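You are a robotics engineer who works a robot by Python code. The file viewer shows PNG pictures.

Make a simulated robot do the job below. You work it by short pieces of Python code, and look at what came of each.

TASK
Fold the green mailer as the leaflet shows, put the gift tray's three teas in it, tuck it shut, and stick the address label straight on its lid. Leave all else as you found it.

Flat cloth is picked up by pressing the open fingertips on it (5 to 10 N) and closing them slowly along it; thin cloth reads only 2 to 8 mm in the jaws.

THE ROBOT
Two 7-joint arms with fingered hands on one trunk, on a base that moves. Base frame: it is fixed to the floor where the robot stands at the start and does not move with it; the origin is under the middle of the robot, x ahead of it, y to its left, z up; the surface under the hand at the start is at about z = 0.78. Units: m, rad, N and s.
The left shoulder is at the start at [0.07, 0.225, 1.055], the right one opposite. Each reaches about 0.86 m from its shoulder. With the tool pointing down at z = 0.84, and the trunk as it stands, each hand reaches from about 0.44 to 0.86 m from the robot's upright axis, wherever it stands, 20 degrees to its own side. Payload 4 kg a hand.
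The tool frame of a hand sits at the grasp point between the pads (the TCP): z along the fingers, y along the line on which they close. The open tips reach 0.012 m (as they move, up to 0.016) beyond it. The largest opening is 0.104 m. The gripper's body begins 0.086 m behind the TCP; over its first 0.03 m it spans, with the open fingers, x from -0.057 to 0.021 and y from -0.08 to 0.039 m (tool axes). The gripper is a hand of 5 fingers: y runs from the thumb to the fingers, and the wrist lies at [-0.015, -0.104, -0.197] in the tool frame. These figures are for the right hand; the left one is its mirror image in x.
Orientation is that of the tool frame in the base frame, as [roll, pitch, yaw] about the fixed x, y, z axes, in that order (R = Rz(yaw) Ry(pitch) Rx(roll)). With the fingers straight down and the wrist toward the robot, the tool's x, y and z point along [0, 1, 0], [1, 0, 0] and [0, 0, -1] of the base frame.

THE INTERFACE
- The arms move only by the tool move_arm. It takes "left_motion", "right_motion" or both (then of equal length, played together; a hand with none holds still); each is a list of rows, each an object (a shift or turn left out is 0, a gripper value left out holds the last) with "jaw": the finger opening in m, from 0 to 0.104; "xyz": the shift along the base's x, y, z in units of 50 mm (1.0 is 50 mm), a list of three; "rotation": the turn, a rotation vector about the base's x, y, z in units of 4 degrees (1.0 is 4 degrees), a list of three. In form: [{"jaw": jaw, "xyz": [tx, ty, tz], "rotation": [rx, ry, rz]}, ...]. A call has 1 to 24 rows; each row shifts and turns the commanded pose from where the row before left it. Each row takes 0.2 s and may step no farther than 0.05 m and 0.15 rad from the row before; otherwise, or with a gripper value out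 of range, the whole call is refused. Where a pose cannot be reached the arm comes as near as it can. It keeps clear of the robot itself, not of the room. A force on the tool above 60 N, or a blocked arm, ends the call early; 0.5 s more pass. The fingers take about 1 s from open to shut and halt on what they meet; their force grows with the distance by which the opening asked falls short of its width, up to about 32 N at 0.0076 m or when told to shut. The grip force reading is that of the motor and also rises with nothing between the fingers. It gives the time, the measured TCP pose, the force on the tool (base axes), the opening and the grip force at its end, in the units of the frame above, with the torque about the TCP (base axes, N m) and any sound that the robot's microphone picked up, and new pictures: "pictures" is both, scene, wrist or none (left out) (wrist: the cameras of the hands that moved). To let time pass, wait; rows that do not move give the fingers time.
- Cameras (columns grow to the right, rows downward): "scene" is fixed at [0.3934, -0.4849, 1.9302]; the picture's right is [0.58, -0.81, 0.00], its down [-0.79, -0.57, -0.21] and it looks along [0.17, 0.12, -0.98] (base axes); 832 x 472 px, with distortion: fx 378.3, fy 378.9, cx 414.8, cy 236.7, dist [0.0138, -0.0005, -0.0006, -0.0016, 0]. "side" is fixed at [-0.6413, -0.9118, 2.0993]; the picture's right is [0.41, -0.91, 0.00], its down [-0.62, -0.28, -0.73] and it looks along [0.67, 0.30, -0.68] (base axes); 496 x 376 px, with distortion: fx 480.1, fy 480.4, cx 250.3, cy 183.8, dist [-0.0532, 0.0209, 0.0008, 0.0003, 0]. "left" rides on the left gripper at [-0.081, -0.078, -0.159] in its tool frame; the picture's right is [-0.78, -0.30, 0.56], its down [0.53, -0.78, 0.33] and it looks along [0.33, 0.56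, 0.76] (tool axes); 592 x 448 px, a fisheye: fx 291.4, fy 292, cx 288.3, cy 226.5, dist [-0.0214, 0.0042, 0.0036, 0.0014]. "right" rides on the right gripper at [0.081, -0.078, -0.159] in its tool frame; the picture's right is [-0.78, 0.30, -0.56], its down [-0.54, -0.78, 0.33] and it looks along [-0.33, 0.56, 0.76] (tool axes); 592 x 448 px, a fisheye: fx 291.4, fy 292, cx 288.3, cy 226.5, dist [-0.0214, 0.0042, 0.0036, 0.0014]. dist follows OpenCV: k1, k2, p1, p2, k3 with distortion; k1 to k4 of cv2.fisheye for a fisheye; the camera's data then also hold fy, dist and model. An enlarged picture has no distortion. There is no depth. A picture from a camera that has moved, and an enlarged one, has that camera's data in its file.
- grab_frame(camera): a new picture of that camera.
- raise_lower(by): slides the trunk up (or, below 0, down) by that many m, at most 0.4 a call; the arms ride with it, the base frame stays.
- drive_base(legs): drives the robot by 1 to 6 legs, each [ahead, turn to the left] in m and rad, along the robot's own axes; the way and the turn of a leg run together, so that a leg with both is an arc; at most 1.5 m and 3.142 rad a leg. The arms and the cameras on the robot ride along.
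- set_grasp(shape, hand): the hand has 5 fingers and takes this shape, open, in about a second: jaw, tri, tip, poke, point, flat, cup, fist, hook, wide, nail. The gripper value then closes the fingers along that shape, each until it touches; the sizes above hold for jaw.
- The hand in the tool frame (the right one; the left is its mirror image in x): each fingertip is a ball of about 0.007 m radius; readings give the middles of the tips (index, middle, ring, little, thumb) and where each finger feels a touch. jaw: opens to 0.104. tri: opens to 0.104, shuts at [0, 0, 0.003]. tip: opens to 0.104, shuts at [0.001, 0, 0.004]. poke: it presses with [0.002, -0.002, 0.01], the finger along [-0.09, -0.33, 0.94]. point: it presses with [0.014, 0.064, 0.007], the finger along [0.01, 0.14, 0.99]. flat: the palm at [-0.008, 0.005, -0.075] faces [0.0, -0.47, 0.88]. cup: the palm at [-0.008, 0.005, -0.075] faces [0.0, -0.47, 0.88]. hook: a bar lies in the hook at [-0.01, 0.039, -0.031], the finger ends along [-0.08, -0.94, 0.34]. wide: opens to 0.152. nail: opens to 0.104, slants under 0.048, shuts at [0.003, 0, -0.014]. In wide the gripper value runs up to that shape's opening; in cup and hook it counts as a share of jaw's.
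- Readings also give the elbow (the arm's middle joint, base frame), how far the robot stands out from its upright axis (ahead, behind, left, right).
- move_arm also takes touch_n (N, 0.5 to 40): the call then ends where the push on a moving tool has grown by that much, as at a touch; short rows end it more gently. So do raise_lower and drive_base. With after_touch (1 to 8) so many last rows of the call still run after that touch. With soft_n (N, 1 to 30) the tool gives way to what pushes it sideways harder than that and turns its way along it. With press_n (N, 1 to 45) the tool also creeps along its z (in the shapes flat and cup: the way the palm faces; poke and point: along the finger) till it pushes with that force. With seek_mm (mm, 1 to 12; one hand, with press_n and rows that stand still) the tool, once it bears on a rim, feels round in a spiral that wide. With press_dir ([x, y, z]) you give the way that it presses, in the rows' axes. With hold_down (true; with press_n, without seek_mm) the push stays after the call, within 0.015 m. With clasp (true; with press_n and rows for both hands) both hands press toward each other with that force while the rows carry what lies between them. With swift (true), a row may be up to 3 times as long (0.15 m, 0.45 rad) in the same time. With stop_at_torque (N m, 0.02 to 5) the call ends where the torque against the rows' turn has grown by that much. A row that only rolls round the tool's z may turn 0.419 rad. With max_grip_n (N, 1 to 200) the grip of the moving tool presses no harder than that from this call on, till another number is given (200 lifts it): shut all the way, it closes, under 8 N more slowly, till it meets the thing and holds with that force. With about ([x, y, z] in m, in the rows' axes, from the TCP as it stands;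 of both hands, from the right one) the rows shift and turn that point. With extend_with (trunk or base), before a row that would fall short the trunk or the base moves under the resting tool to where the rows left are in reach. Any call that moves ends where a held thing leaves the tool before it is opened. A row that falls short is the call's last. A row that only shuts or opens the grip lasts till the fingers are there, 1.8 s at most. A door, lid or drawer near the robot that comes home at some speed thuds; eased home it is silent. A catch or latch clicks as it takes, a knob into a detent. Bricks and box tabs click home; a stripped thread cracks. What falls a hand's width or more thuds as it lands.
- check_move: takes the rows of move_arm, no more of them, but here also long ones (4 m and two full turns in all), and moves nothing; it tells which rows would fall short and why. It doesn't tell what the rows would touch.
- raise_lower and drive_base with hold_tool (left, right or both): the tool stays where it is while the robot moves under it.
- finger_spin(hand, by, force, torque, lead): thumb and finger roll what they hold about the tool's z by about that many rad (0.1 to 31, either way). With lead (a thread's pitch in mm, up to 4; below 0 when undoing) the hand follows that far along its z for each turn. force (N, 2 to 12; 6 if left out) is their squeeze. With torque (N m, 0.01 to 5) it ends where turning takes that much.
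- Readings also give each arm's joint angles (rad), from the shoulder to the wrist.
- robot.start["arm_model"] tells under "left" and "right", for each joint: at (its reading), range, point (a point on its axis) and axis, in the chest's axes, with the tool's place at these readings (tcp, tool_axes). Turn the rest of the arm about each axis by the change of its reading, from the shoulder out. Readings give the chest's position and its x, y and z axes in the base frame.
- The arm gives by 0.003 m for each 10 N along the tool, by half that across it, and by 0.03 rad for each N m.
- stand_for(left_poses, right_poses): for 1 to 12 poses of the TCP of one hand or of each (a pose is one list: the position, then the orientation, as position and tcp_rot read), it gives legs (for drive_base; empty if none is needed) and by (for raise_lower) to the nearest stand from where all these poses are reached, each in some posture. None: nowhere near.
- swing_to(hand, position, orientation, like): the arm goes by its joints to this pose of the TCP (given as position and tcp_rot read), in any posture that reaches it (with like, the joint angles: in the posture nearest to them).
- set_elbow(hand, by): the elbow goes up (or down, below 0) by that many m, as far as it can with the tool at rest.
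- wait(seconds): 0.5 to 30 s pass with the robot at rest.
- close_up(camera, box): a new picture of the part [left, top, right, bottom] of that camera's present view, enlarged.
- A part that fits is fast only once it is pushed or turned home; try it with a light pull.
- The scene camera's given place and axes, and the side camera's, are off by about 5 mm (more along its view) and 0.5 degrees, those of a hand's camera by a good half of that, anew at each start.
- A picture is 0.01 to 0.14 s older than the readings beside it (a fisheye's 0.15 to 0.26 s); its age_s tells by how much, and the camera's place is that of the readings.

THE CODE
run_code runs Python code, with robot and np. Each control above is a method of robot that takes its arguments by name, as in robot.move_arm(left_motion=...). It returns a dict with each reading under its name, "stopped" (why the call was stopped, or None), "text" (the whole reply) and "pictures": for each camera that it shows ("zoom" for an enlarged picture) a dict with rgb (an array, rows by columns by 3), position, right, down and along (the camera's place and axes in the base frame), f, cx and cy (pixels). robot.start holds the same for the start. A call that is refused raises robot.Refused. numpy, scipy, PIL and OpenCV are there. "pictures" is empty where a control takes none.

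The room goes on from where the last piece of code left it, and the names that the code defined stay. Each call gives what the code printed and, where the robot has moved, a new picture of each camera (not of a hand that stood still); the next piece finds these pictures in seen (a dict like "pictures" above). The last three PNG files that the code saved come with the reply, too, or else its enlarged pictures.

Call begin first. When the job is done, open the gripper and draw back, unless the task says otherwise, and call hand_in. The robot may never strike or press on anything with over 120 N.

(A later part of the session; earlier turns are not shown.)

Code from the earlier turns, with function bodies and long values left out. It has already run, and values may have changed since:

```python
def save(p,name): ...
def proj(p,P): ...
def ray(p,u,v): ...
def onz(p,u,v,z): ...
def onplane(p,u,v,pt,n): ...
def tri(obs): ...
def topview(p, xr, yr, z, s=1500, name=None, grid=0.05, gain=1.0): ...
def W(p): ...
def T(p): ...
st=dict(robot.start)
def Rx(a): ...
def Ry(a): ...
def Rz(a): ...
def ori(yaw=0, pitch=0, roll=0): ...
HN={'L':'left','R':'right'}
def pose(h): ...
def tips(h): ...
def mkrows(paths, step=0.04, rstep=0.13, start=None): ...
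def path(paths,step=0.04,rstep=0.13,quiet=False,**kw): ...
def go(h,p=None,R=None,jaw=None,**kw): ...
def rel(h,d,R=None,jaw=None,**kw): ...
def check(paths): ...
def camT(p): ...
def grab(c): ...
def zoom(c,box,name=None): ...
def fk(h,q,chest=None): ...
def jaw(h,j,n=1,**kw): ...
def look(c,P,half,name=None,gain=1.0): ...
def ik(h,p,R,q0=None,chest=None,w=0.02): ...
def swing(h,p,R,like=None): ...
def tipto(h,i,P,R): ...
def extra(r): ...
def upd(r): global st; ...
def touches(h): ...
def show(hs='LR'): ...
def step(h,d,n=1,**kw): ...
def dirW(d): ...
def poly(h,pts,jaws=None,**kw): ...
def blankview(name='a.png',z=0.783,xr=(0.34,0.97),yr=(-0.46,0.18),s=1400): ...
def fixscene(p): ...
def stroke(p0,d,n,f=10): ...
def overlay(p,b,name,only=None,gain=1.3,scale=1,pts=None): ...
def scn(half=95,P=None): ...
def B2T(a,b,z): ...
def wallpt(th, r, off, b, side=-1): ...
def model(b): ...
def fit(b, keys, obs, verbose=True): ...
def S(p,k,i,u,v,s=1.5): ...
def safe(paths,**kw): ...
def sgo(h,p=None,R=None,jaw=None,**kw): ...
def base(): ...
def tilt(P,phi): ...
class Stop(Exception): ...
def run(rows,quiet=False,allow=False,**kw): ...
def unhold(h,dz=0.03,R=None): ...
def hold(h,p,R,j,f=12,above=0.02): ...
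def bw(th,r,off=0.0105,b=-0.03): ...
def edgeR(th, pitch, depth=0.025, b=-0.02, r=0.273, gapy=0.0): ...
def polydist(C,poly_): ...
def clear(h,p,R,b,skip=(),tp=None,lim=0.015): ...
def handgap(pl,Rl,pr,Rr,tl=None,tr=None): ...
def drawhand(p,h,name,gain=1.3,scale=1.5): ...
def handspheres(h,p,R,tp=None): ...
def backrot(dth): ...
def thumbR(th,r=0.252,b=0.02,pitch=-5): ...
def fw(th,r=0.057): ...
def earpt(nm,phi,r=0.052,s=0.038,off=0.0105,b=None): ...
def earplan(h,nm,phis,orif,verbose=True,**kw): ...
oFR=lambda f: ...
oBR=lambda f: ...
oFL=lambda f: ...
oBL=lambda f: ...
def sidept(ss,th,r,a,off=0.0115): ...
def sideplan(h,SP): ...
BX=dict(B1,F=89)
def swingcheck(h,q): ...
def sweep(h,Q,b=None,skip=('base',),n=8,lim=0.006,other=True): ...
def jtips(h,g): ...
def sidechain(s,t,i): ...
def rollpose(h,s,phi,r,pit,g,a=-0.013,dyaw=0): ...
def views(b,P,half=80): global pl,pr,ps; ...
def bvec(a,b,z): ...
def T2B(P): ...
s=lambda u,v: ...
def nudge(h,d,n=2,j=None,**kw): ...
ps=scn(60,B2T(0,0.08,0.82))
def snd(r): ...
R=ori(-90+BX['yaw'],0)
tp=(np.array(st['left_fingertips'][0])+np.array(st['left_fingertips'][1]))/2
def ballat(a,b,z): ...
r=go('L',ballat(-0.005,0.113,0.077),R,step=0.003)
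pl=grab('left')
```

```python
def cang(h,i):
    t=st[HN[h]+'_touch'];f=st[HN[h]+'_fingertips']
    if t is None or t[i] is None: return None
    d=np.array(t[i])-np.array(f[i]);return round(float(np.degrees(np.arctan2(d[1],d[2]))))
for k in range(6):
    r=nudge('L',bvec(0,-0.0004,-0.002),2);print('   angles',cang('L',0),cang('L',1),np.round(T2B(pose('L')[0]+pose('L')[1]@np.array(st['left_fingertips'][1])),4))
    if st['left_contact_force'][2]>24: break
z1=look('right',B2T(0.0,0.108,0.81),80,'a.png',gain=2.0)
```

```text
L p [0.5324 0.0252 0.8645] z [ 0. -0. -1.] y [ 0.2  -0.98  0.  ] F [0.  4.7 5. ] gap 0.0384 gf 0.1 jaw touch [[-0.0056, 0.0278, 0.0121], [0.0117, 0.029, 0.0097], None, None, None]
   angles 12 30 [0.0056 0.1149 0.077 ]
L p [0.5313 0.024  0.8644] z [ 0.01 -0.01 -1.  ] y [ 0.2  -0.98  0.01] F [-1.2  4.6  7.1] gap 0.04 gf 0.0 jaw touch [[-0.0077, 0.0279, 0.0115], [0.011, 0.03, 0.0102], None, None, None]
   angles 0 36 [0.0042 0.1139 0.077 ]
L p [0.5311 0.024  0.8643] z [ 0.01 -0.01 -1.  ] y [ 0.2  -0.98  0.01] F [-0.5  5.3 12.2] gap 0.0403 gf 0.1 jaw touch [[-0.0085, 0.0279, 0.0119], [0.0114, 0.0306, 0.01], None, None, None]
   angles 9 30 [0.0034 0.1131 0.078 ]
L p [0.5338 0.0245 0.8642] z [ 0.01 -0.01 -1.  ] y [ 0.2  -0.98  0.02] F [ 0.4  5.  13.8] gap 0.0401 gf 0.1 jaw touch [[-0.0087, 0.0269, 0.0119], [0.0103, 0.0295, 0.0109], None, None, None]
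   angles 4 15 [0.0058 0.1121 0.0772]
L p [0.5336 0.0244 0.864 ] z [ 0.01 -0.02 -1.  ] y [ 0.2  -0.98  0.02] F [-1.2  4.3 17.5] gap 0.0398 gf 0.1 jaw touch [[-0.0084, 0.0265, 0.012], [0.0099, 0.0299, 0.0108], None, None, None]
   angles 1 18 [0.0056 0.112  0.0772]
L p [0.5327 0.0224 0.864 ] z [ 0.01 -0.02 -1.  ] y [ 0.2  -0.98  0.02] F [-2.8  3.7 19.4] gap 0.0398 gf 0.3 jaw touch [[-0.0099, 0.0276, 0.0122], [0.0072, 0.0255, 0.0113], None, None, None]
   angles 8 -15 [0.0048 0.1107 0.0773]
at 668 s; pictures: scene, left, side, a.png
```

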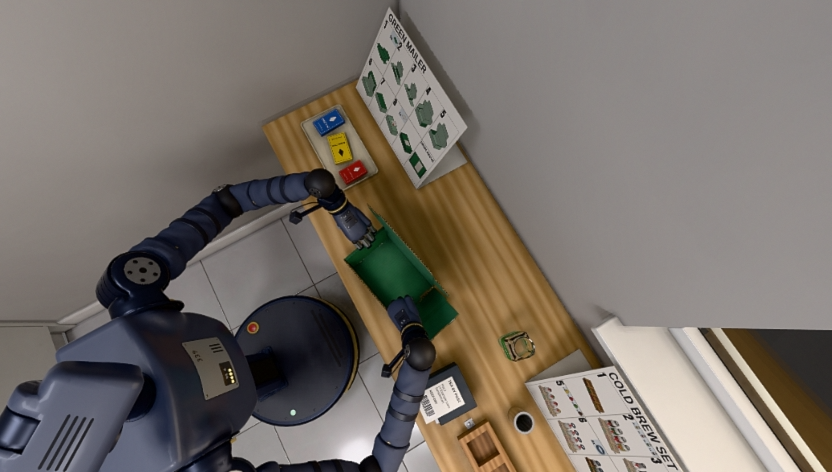

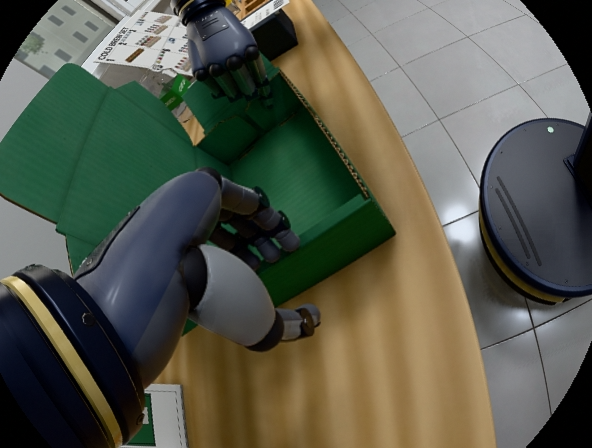

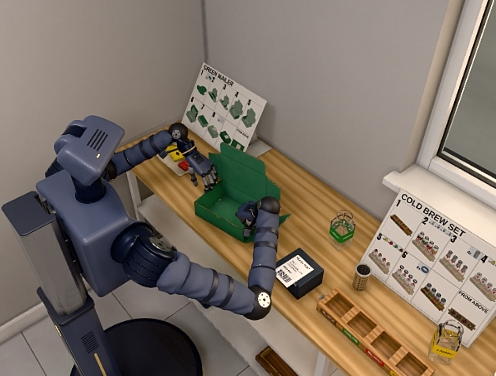

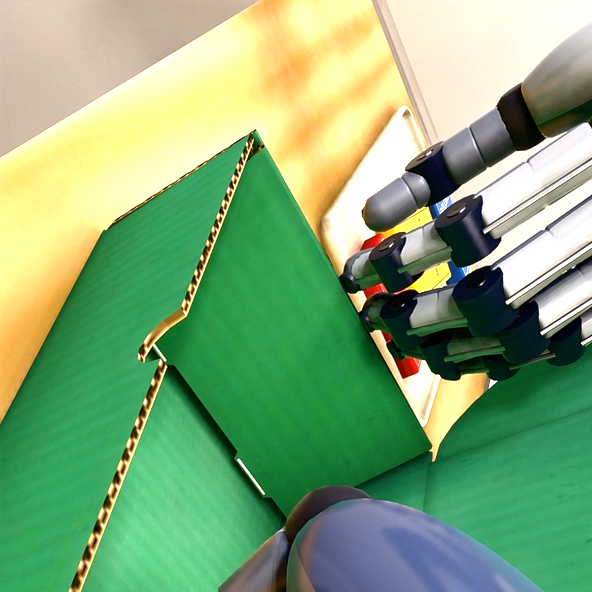

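```python
for k in range(4):
    r=nudge('L',bvec(0,-0.0005,-0.0016),2);print('   angles',cang('L',0),cang('L',1),np.round(T2B(pose('L')[0]+pose('L')[1]@np.array(st['left_fingertips'][1])),4))
    if st['left_contact_force'][2]>30: break
z1=look('right',B2T(0.04,0.10,0.785),25,'a.png',gain=2.5)
z2=look('right',B2T(-0.068,0.112,0.848),20,'b.png',gain=2.0)
ps=scn(60,B2T(0,0.08,0.82)); overlay(ps,BX,'c.png',scale=1.5,only=['slFL','slBL','base'])
```

```text
L p [0.5328 0.0221 0.8635] z [ 0.01 -0.02 -1.  ] y [ 0.2  -0.98  0.02] F [-1.2  5.6 20.6] gap 0.0396 gf 0.0 jaw touch [[-0.0101, 0.0274, 0.0123], [0.0062, 0.0263, 0.0126], None, None, None]
   angles 7 -8 [0.0047 0.1103 0.0769]
L p [0.5322 0.0225 0.862 ] z [ 0.01 -0.02 -1.  ] y [ 0.2  -0.98  0.03] F [-2.9  6.4 23.2] gap 0.0396 gf 0.0 jaw touch [[-0.0099, 0.0265, 0.0113], [0.0079, 0.0269, 0.0119], None, None, None]
   angles 1 -4 [0.0043 0.1108 0.0755]
L p [0.5321 0.0222 0.8619] z [ 0.01 -0.03 -1.  ] y [ 0.2  -0.98  0.03] F [-3.   7.3 27. ] gap 0.0393 gf 0.0 jaw touch [[-0.009, 0.0268, 0.0121], [0.0072, 0.0252, 0.012], None, None, None]
   angles 3 -16 [0.004  0.1105 0.0754]
L p [0.5331 0.0213 0.8619] z [ 0.01 -0.03 -1.  ] y [ 0.2  -0.98  0.03] F [-3.4  8.1 29.8] gap 0.0404 gf 0.0 jaw touch [[-0.0103, 0.026, 0.0107], [0.0075, 0.0251, 0.0108], None, None, None]
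   angles 0 -12 [0.0052 0.1101 0.0763]
at 671 s; pictures: scene, side, a.png, b.png, c.png
```

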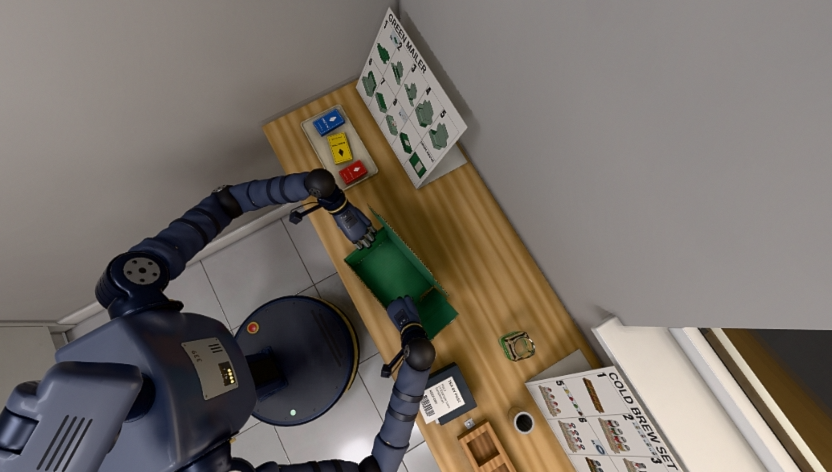

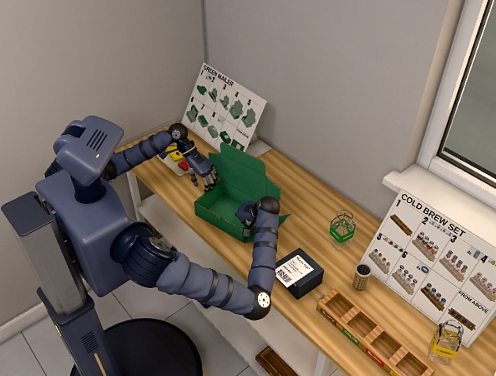

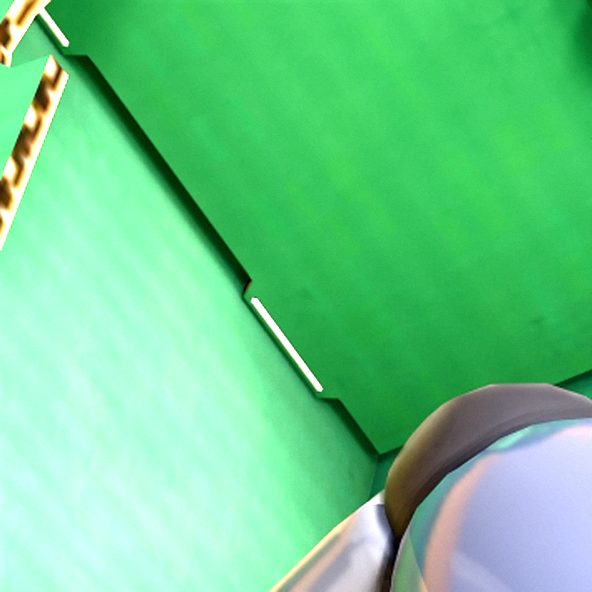

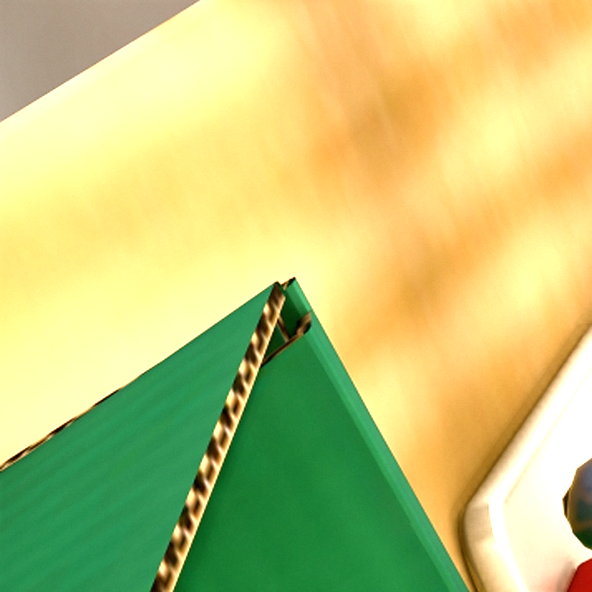

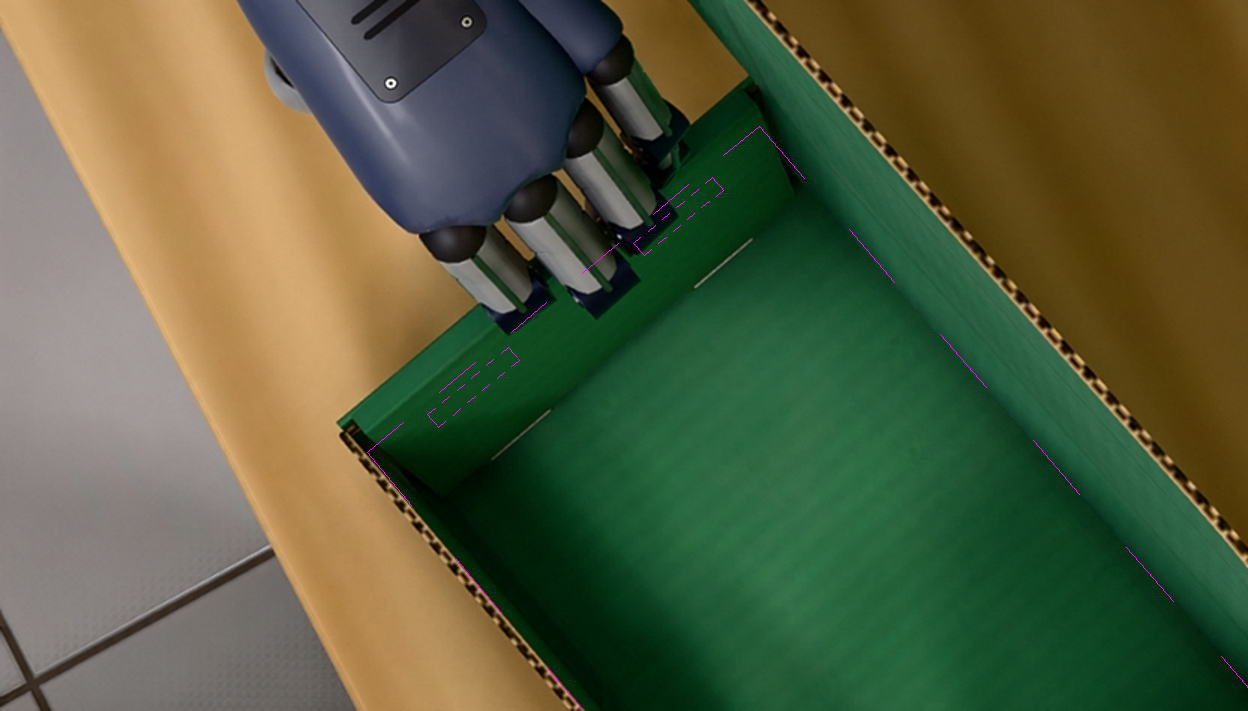

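```python
r=nudge('L',[0,0,0.012],2,quiet=True); r=rel('L',[0,0,0.015],quiet=True)
R=ori(-90+BX['yaw'],5)
go('L',B2T(-0.012,0.101,0.783+0.09),R,0.048,quiet=True)
z1=look('right',B2T(0.0,0.108,0.81),80,'b.png',gain=2.0)
for g,b_,z_,pit in [(0.048,0.1005,0.058,8),(0.044,0.099,0.046,6),(0.034,0.1025,0.038,3),(0.026,0.106,0.034,1),(0.019,0.1095,0.032,0),(0.013,0.1115,0.031,0),(0.007,0.113,0.031,0)]:
    r=go('L',B2T(-0.012,b_,0.783+z_),ori(-90+BX['yaw'],pit),g,step=0.008);snd(r)
    if st['left_grasp_force']>22: break
z1=look('right',B2T(0.04,0.108,0.785),25,'a.png',gain=3.0)
```

```text
L p [ 0.5353 -0.0161  0.8416] z [ 0.03 -0.14 -0.99] y [ 0.2  -0.97  0.15] F [-0.9  0.2  0. ] gap 0.0465 gf 0.0 jaw touch None
L p [ 0.532  -0.019   0.8289] z [ 0.02 -0.1  -0.99] y [ 0.2  -0.97  0.11] F [ 0.6  0.4 -0.4] gap 0.0441 gf 0.0 jaw touch None
L p [ 0.5355 -0.011   0.82  ] z [ 0.01 -0.05 -1.  ] y [ 0.19 -0.98  0.05] F [0.5 1.9 0.2] gap 0.0325 gf 0.0 jaw touch [None, None, None, None, [0.0001, -0.011, 0.002]]
L p [ 0.5327 -0.0104  0.8187] z [-0.   -0.01 -1.  ] y [ 0.2  -0.98  0.01] F [-0.   2.6 -0.7] gap 0.0256 gf 0.1 jaw touch [[-0.0058, 0.0094, 0.002], None, None, None, [-0.0007, -0.0037, -0.0006]]
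L p [ 0.5334 -0.0088  0.8125] z [ 0.   -0.01 -1.  ] y [ 0.19 -0.98  0.01] F [ 0.2  0.1 -0.3] gap 0.0197 gf 14.1 jaw touch [[-0.006, 0.0093, 0.0034], [0.0111, 0.0098, 0.0046], [0.0284, 0.0098, 0.0009], None, [-0.0012, -0.0028, 0.001]]
L p [ 0.532  -0.0039  0.8151] z [-0.  0. -1.] y [ 0.2  -0.98 -0.  ] F [-0.7 -2.   0.7] gap 0.0148 gf 17.3 jaw touch [[-0.0062, 0.0089, 0.0031], [0.0106, 0.0088, 0.0019], [0.0278, 0.0088, -0.0004], [0.0415, 0.009, -0.0128], [-0.0011, -0.0006, -0.0003]]
L p [ 0.5321 -0.0044  0.8142] z [ 0.  0. -1.] y [ 0.19 -0.98 -0.  ] F [-0.1 -0.6  0.2] gap 0.012 gf 25.1 jaw touch [[-0.0041, 0.0074, 0.0026], [0.0116, 0.0077, 0.0036], [0.0268, 0.0075, -0.0001], [0.0433, 0.0078, -0.0125], [0.0004, -0.0017, 0.0011]]
at 679 s; pictures: scene, left, side, b.png, a.png
```

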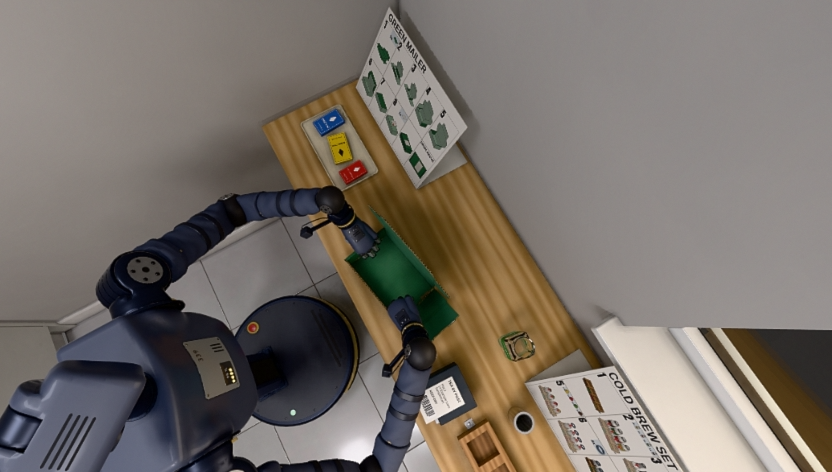

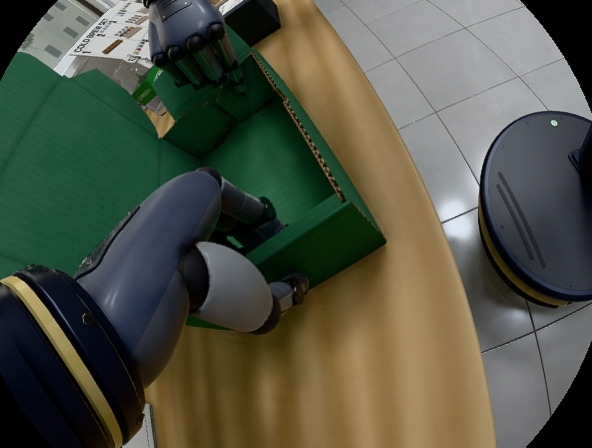

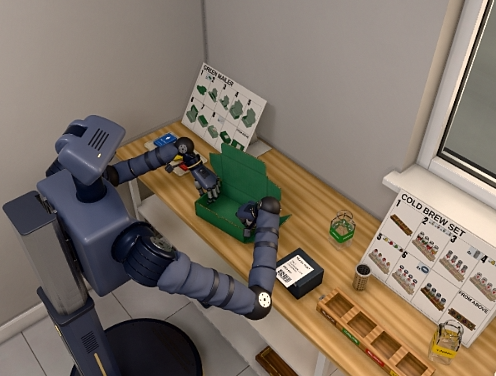

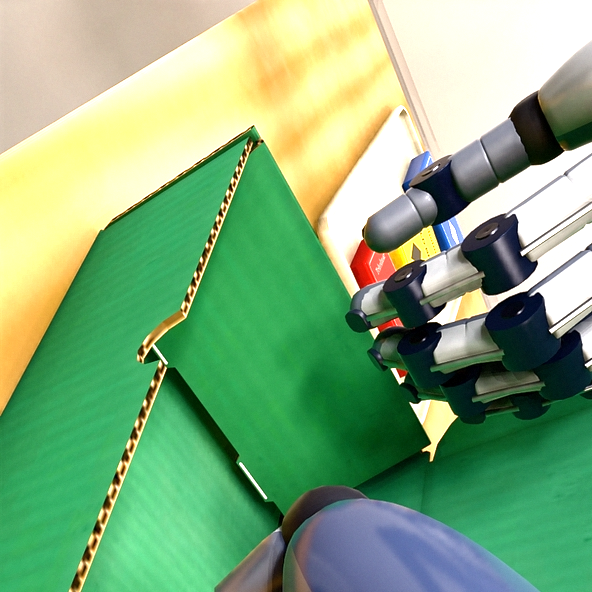

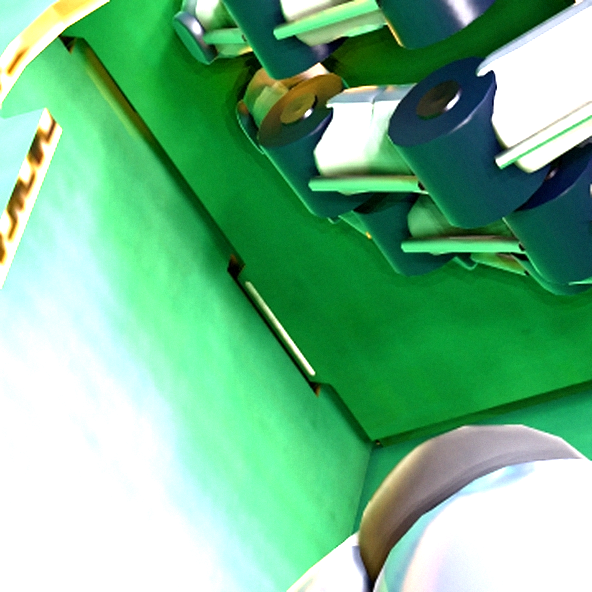

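```python
r=nudge('L',bvec(0,0.0005,0),3,j=0.0);snd(r);show('R')
z1=look('right',B2T(0.04,0.108,0.785),25,'a.png',gain=3.0)
z2=look('right',B2T(-0.068,0.112,0.848),20,'b.png',gain=2.0)
ps=scn(95,[BX['u']+0.02,BX['v'],0.8]); overlay(ps,dict(BX,tL=90,iL=90),'c.png',scale=1.5)
```

```text
L p [ 0.532  -0.0042  0.8147] z [ 0.  0. -1.] y [ 0.19 -0.98 -0.  ] F [ 0.3 -0.7 -0.4] gap 0.0089 gf 32.3 jaw touch [[-0.0103, 0.0068, 0.0036], [0.0109, 0.0067, 0.0033], [0.028, 0.0071, -0.001], [0.0404, 0.0068, -0.012], [-0.0021, -0.0022, 0.0009]]
R p [ 0.5572 -0.2273  0.8263] z [ 0.25  0.05 -0.97] y [-0.2   0.98 -0.  ] F [0.4 0.5 1. ] gap 0.0003 gf 16.0 tip touch [[0.0028, -0.0008, 0.0039], None, None, None, [0.002, -0.0045, 0.0029]]
at 680 s; pictures: scene, side, a.png, b.png, c.png
```

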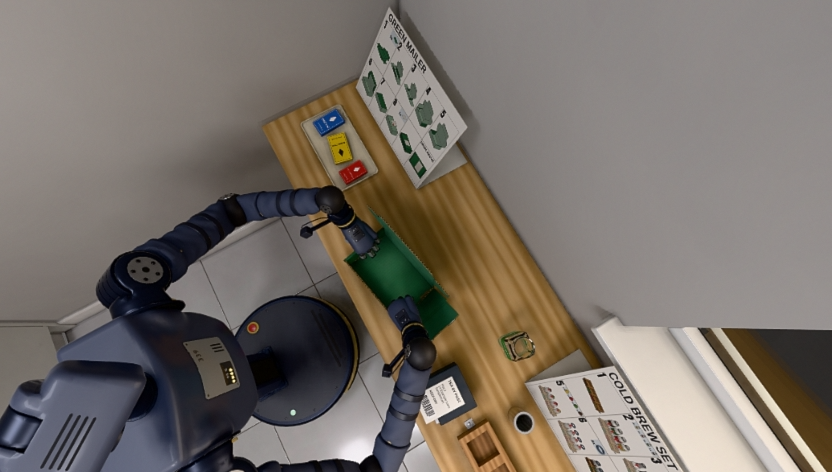

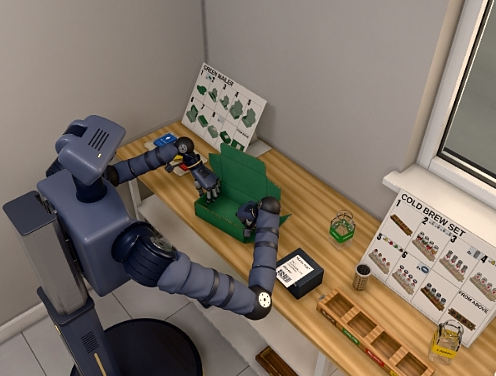

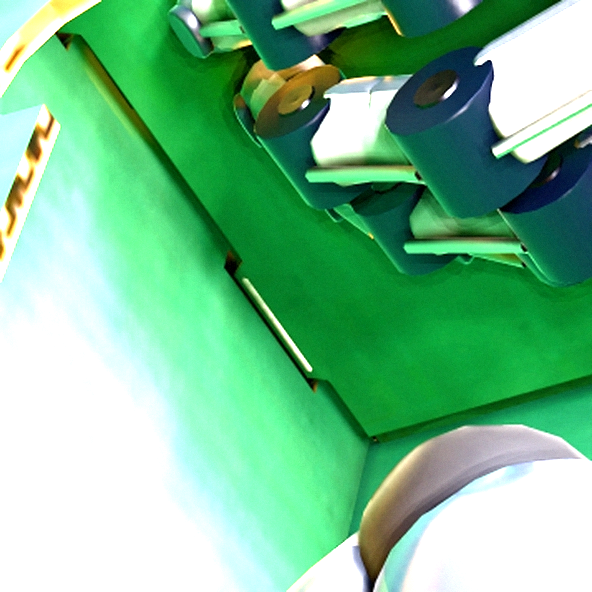

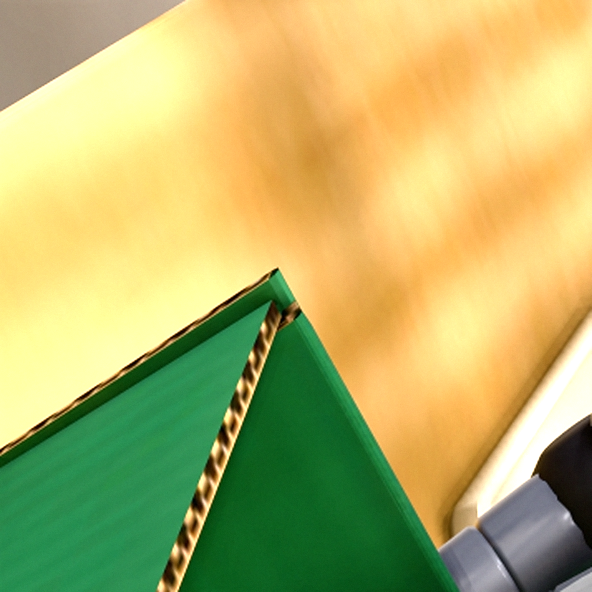

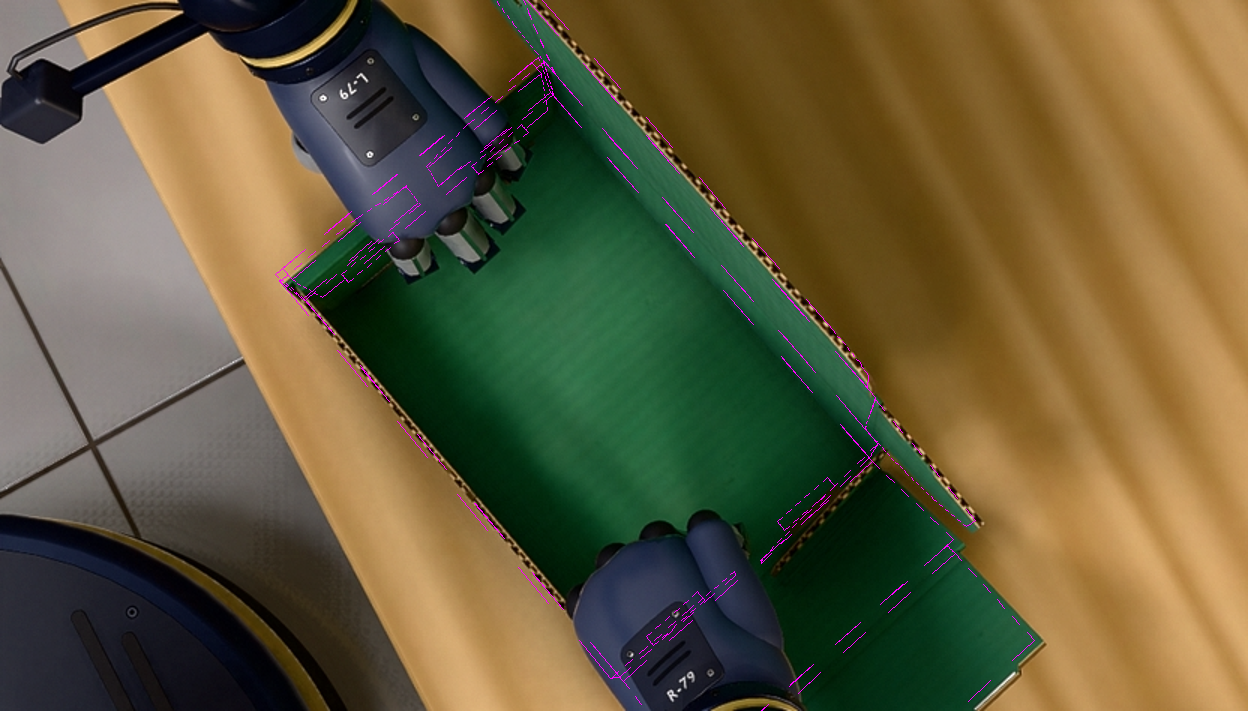

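```python
r=nudge('R',bvec(-0.002,0,0.002),2)
r=jaw('L',0.03);snd(r)
r=go('L',B2T(-0.012,0.112,0.783+0.095),ori(-90+BX['yaw'],0),quiet=True);snd(r)
z1=look('right',B2T(0.04,0.108,0.785),25,'a.png',gain=3.0)
z1=look('right',B2T(0.0,0.108,0.81),80,'b.png',gain=2.0)
ps=scn(60,B2T(0,0.08,0.82)); overlay(ps,BX,'c.png',scale=1.5,only=['slFL','slBL','base'])
```

```text
R p [ 0.5574 -0.2288  0.8283] z [ 0.25  0.05 -0.97] y [-0.2   0.98 -0.  ] F [ 0.8 -0.4  0. ] gap 0.0003 gf 16.1 tip touch [[0.002, -0.001, 0.0035], None, None, None, [0.0014, -0.0048, 0.0037]]
L p [ 0.5319 -0.0021  0.814 ] z [ 0.  0. -1.] y [ 0.2  -0.98 -0.  ] F [ 0.4  0.3 -0.5] gap 0.03 gf 0.0 jaw touch [[-0.0068, 0.0159, 0.0053], None, None, None, None]
at 683 s; pictures: scene, left, side, a.png, b.png, c.png
```

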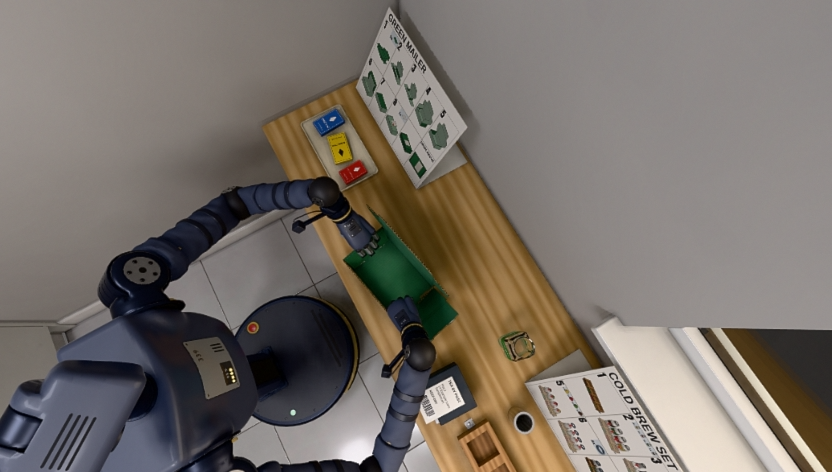

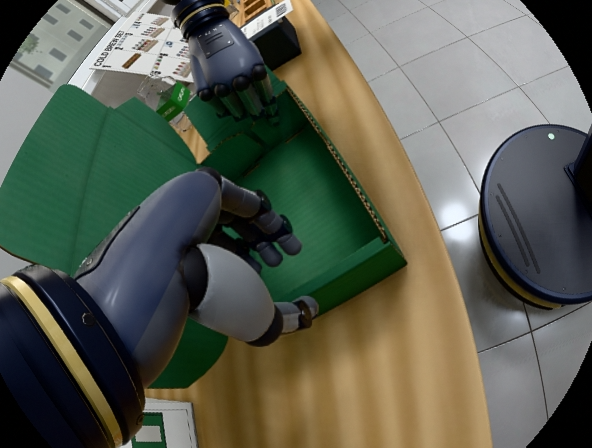

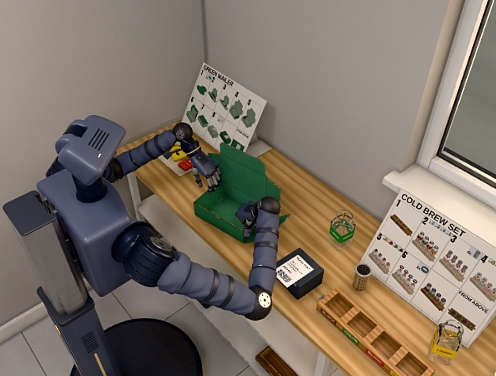

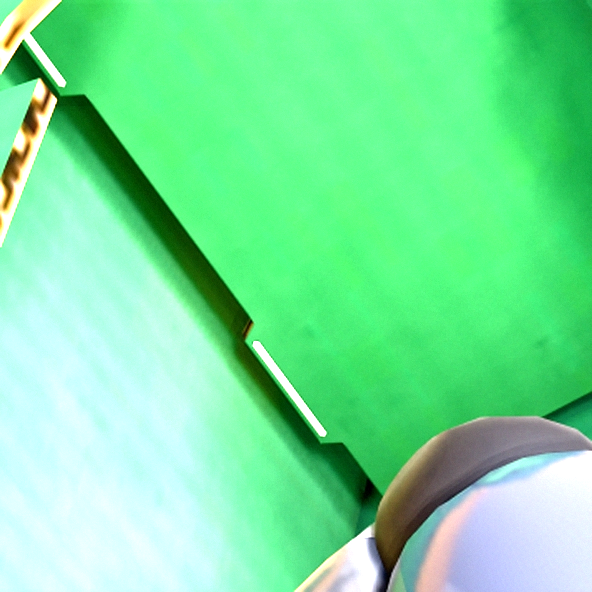

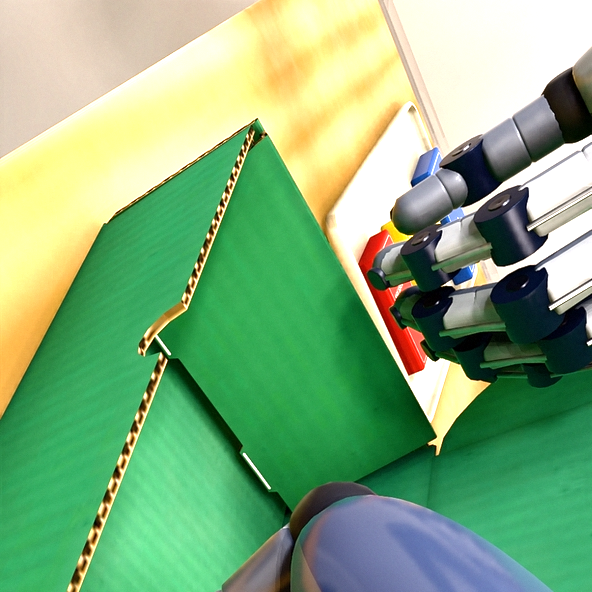

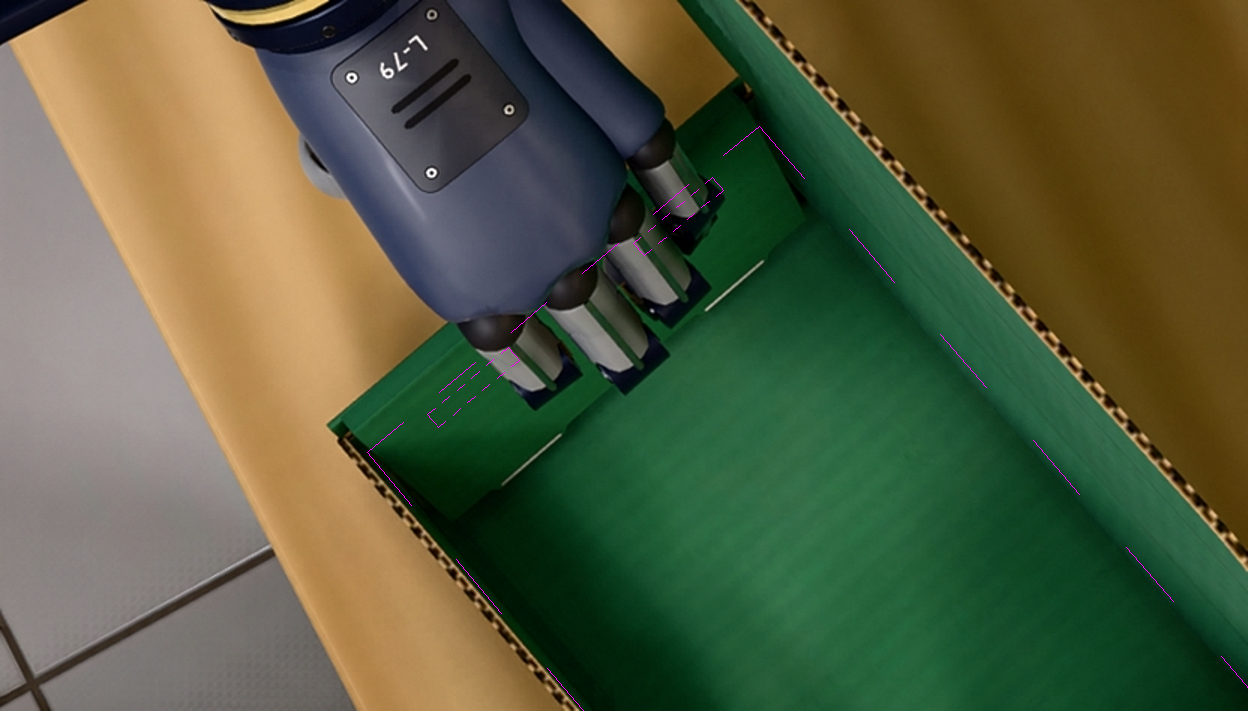

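```python
obs=[S(ps,'F',1,341,437),S(ps,'sL',2,332,429),S(ps,'sL',1,738,82),S(ps,'F',(1,2),572,708),S(ps,'tuck',(4,3),1248,572),S(ps,'tuck',(4,3),745,0)]
b=fit(BX,['u','v','sL'],obs[:4])
BX.update(u=b['u'],v=b['v'],F=90,B=89.5,tL=85,iL=95,sL=90)
A0=-0.001
go('L',B2T(A0,0.104,0.783+0.09),ori(-90+BX['yaw'],3),0.04,quiet=True)
for g,b_,z_,pit in [(0.04,0.104,0.055,3),(0.04,0.102,0.036,2),(0.028,0.106,0.028,1),(0.019,0.1095,0.026,0),(0.012,0.112,0.026,0),(0.004,0.113,0.026,0)]:
    r=go('L',B2T(A0,b_,0.783+z_),ori(-90+BX['yaw'],pit),g,step=0.01);snd(r)
show('R')
z1=look('right',B2T(0.04,0.108,0.785),25,'a.png',gain=3.0)
z2=look('right',B2T(-0.068,0.112,0.848),20,'b.png',gain=2.0)
```

```text
{'u': 0.5668, 'v': -0.1167, 'sL': 88.6} res [-0.7 -0.2  0.1  0.   1.1  0.4  2.4 -0.7  0.   1.7]
L p [ 0.5455 -0.0155  0.8369] z [ 0.01 -0.05 -1.  ] y [ 0.2  -0.98  0.05] F [ 0.6 -1.6  0.6] gap 0.0393 gf 0.1 jaw touch None
L p [ 0.5441 -0.0182  0.8208] z [ 0.01 -0.03 -1.  ] y [ 0.2  -0.98  0.04] F [-1.1  0.5 -0.5] gap 0.0397 gf 0.1 jaw touch None
L p [ 0.5457 -0.0123  0.8102] z [ 0.01 -0.02 -1.  ] y [ 0.2  -0.98  0.02] F [-0.2  2.2 -0.1] gap 0.0298 gf 16.6 jaw touch [[-0.0059, 0.0111, 0.0018], None, None, None, [-0.001, -0.0039, -0.0013]]
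L p [ 0.5438 -0.0094  0.8086] z [ 0. -0. -1.] y [ 0.2  -0.98  0.  ] F [ 0.1 -0.5 -0.9] gap 0.0164 gf 8.0 jaw touch [[-0.0065, 0.0086, 0.0028], [0.0109, 0.0067, 0.0027], None, None, [0.0001, -0.0025, -0.0002]]
L p [ 0.5449 -0.0077  0.8099] z [-0.  0. -1.] y [ 0.2  -0.98 -0.  ] F [-0.8  0.7  0.2] gap 0.0139 gf 15.5 jaw touch [[-0.0063, 0.0071, 0.0025], [0.0107, 0.0061, 0.0019], [0.0281, 0.0064, 0.0009], None, [-0.0006, -0.0021, 0.0009]]
L p [ 0.5414 -0.0058  0.8096] z [ 0. -0. -1.] y [ 0.2  -0.98  0.  ] F [-0.4 -0.3  0.7] gap 0.0096 gf 28.3 jaw touch [[-0.0063, 0.0069, 0.0024], [0.01, 0.0057, 0.0031], [0.0264, 0.0054, -0.0001], [0.0433, 0.0054, -0.0121], [-0.0009, -0.0038, 0.0011]]
R p [ 0.5568 -0.2288  0.8282] z [ 0.25  0.05 -0.97] y [-0.2   0.98 -0.  ] F [0.6 0.7 0.1] gap 0.0003 gf 16.2 tip touch [[0.0013, 0.0, 0.0035], None, None, None, [0.0014, -0.003, 0.0019]]
at 689 s; pictures: scene, left, side, a.png, b.png
```

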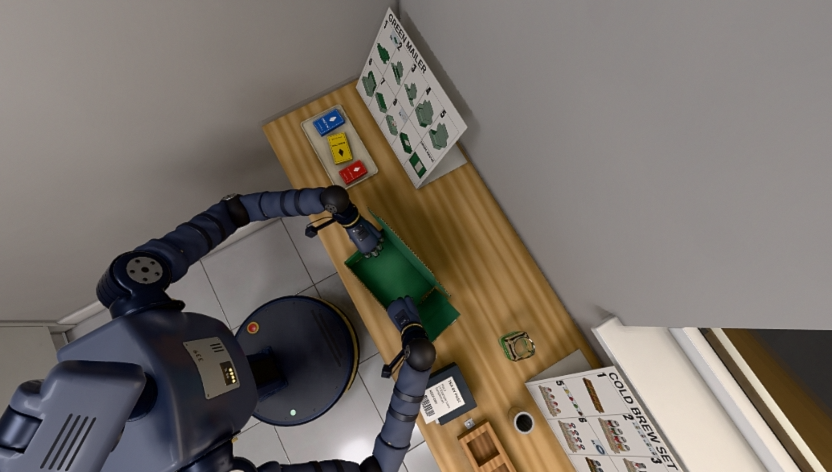

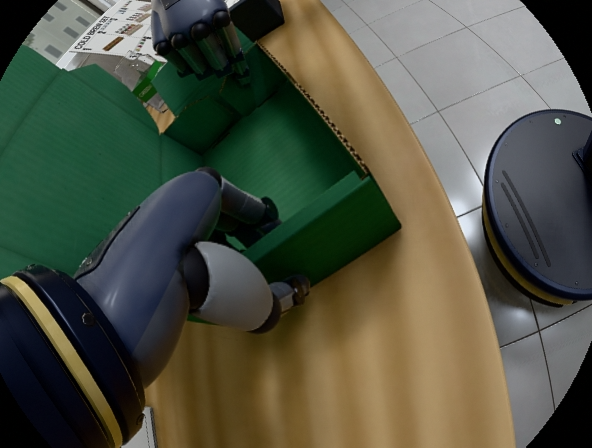

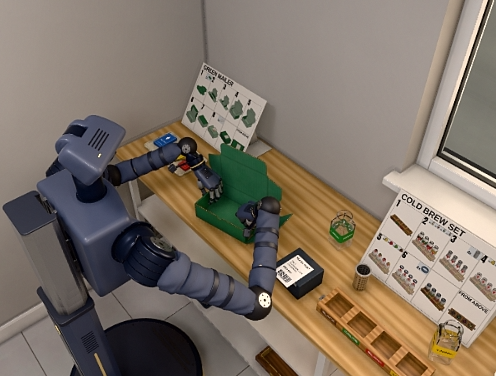

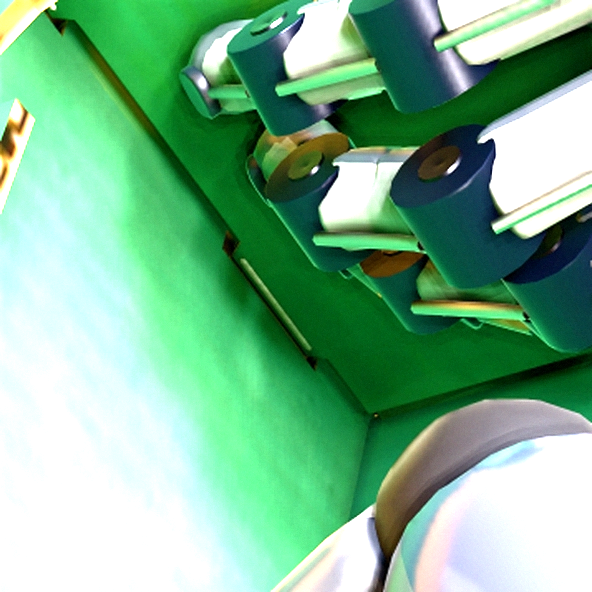

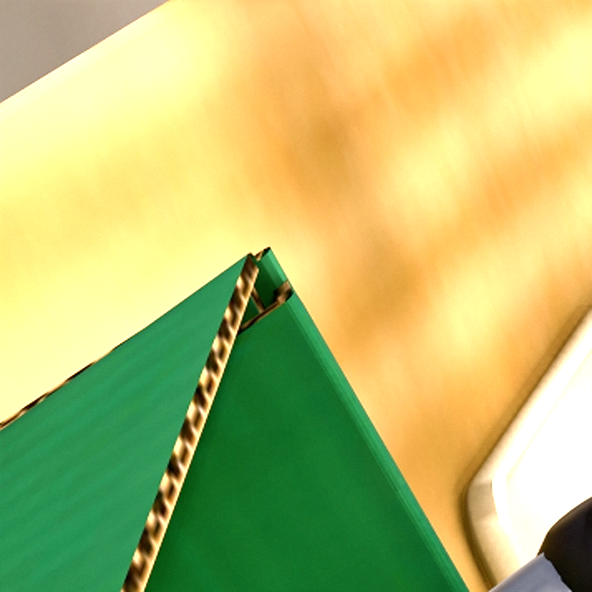

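```python
jaw('R',0.025,quiet=True); rel('R',[0,0,0.06],quiet=True); jaw('R',0.0,max_grip_n=10)
print(st['right_fingertips'],T2B(pose('L')[0]))
res=[]
for yw in (-10,0,10,20,35,50):
    for pit in (15,25,35):
        for rl in (-10,0,10,20):
            R=ori(BX['yaw']+yw,pit,rl)
            p=B2T(-0.057,0.111,0.783+0.077)-R@np.array(st['right_fingertips'][4])
            g=handgap(*pose('L'),p,R);c=clear('R',p,R,BX,lim=0.012)
            c=[x for x in c if x[1] not in('tip4','tip0')]
            res.append((g[2],yw,pit,rl,g,c))
for r_ in sorted(res,key=lambda x:-x[0])[:40]:print(r_)
```

```text
R p [ 0.556  -0.2294  0.8884] z [ 0.25  0.05 -0.97] y [-0.2   0.98 -0.  ] F [-0.3  0.3 -0.1] gap 0.0 gf 9.3 tip touch None
[[0.0025, 0.0042, 0.0041], [-0.0077, -0.0036, -0.0478], [-0.0254, -0.0074, -0.0562], [-0.0356, -0.0086, -0.0619], [-0.0001, -0.0067, 0.0028]] [-0.00271221  0.11378564  0.0267    ]
(18, -10, 35, 10, ('palm', 'f1', 18), [('F', 'thumb', 6)])
(17, -10, 35, 0, ('palm', 'f1', 17), [('F', 'thumb', 7)])
(17, -10, 35, 20, ('palm', 'f1', 17), [('F', 'thumb', 6)])
(16, -10, 35, -10, ('palm', 'f1', 16), [('F', 'thumb', 7)])
(16, 0, 35, -10, ('palm', 'f1', 16), [('F', 'thumb', 6)])
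(16, 35, 35, -10, ('palm', 'f1', 16), [('F', 'thumb', 6)])
(15, 0, 35, 0, ('palm', 'f1', 15), [('F', 'thumb', 6)])
(15, 0, 35, 10, ('palm', 'f1', 15), [('F', 'thumb', 6)])
(15, 10, 35, -10, ('palm', 'f1', 15), [('F', 'thumb', 6)])
(15, 20, 35, -10, ('palm', 'f1', 15), [('F', 'thumb', 6)])
(15, 50, 35, -10, ('palm', 'f2', 15), [('F', 'thumb', 6)])
(14, 0, 35, 20, ('palm', 'f1', 14), [('F', 'thumb', 6)])
(14, 10, 35, 0, ('palm', 'f1', 14), [('F', 'thumb', 6)])
(13, 20, 35, 0, ('palm', 'f1', 13), [('F', 'thumb', 6)])
(12, 10, 35, 10, ('palm', 'f1', 12), [('F', 'thumb', 6)])
(12, 35, 35, 0, ('palm', 'f1', 12), [('F', 'thumb', 6)])
(10, -10, 25, 10, ('palm', 'f1', 10), [])
(10, 10, 35, 20, ('palm', 'f1', 10), [('F', 'thumb', 6)])
(10, 20, 35, 10, ('palm', 'f1', 10), [('F', 'thumb', 6)])
(9, -10, 25, 20, ('palm', 'f1', 9), [])
(8, -10, 25, 0, ('palm', 'f1', 8), [])
(8, 35, 25, -10, ('palm', 'f1', 8), [('F', 'thumb', 9)])
(8, 35, 35, 10, ('palm', 'f2', 8), [('F', 'thumb', 7)])
(8, 50, 25, -10, ('palm', 'f2', 8), [('F', 'thumb', 10)])
(8, 50, 35, 0, ('palm', 'f2', 8), [('F', 'thumb', 7)])
(7, 20, 35, 20, ('palm', 'f1', 7), [('F', 'thumb', 6)])
(6, -10, 25, -10, ('palm', 'f1', 6), [])
(6, 0, 25, -10, ('palm', 'f1', 6), [])
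(6, 0, 25, 10, ('palm', 'f1', 6), [])
(6, 10, 25, -10, ('palm', 'f1', 6), [])
(6, 20, 25, -10, ('palm', 'f1', 6), [])
(5, 0, 25, 0, ('palm', 'f1', 5), [])
(5, 0, 25, 20, ('palm', 'f1', 5), [])
(4, 10, 25, 0, ('palm', 'f1', 4), [])
(4, 20, 25, 0, ('palm', 'f1', 4), [])
(4, 35, 25, 0, ('palm', 'f1', 4), [('F', 'thumb', 10)])
(2, 10, 25, 10, ('palm', 'f1', 2), [])
(1, 10, 25, 20, ('palm', 'f1', 1), [('F', 'thumb', 9)])
(1, 35, 15, -10, ('palm', 'f2', 1), [])
(1, 35, 35, 20, ('palm', 'f2', 1), [('F', 'thumb', 7)])
at 693 s; pictures: scene, right, side
```

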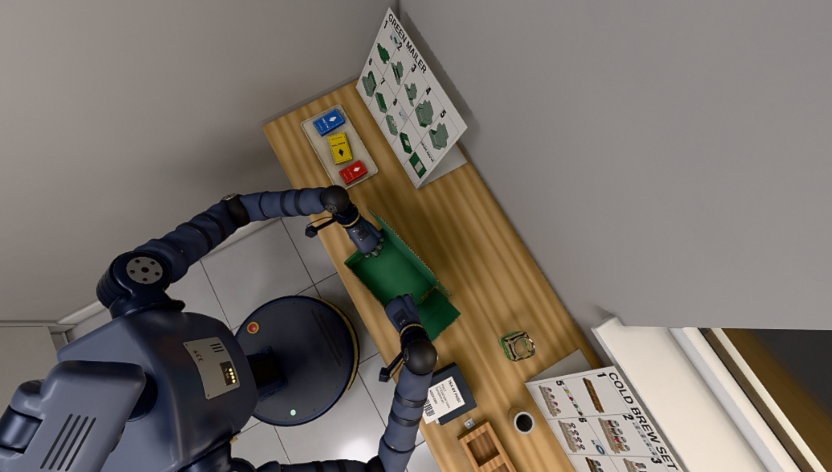

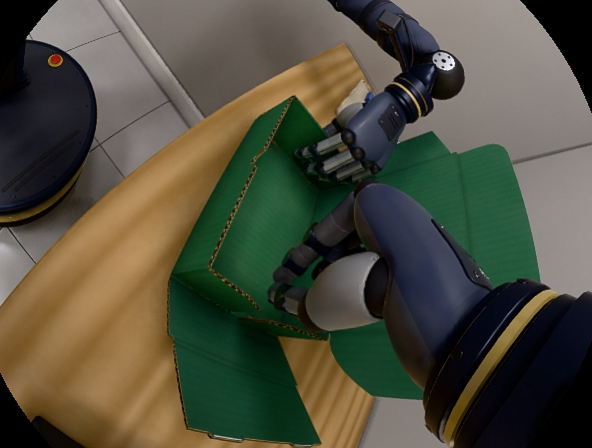

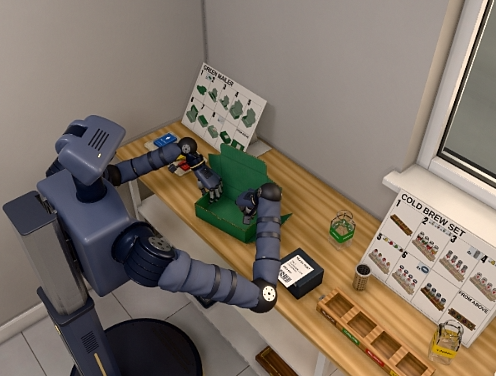

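```python
Rp=ori(BX['yaw'],31,0);th=np.array(st['right_fingertips'][4])
pt=B2T(-0.059,0.1115,0.783+0.077)-Rp@th
Q=[(np.array([0.50,-0.22,0.92]),ori(50,15,0),0.0),(B2T(-0.10,0.03,0.91),Rp,0.0),(pt+bvec(-0.02,0,0.02),Rp,0.0),(pt+bvec(0,0,0.007),Rp,0.0)]
print(sweep('R',Q))
safe({'R':Q[:3]}); safe({'R':Q[3:]},step=0.008)
print(st['right_joint angles'],T(st['right_elbow']),T(st['left_elbow']))
z2=look('right',B2T(-0.058,0.112,0.848),50,'b.png',gain=1.5)
z3=look('left',B2T(-0.058,0.112,0.848),50,'c.png',gain=1.5)
ps=scn(45,B2T(-0.05,0.09,0.85)); overlay(ps,BX,'a.png',scale=1.5,only=['tL','F'])
```

```text
{(3, 'hand'): ('palm', 'f1', 16)}
R p [ 0.4721 -0.0212  0.8883] z [ 0.51  0.11 -0.86] y [0.84 0.17 0.52] F [-0.2  0.1  0.9] gap 0.0 gf 9.8 tip touch None
R p [ 0.4909 -0.0169  0.8724] z [ 0.5   0.1  -0.86] y [0.84 0.17 0.51] F [ 0.7 -0.1 -0.3] gap 0.0 gf 10.1 tip touch None
[0.442, -0.012, -1.18, 1.963, -0.588, -1.487, 0.944] [ 0.25181788 -0.34268398  0.8479    ] [0.28041477 0.24385579 0.9113    ]
at 699 s; pictures: scene, right, side, b.png, c.png, a.png
```

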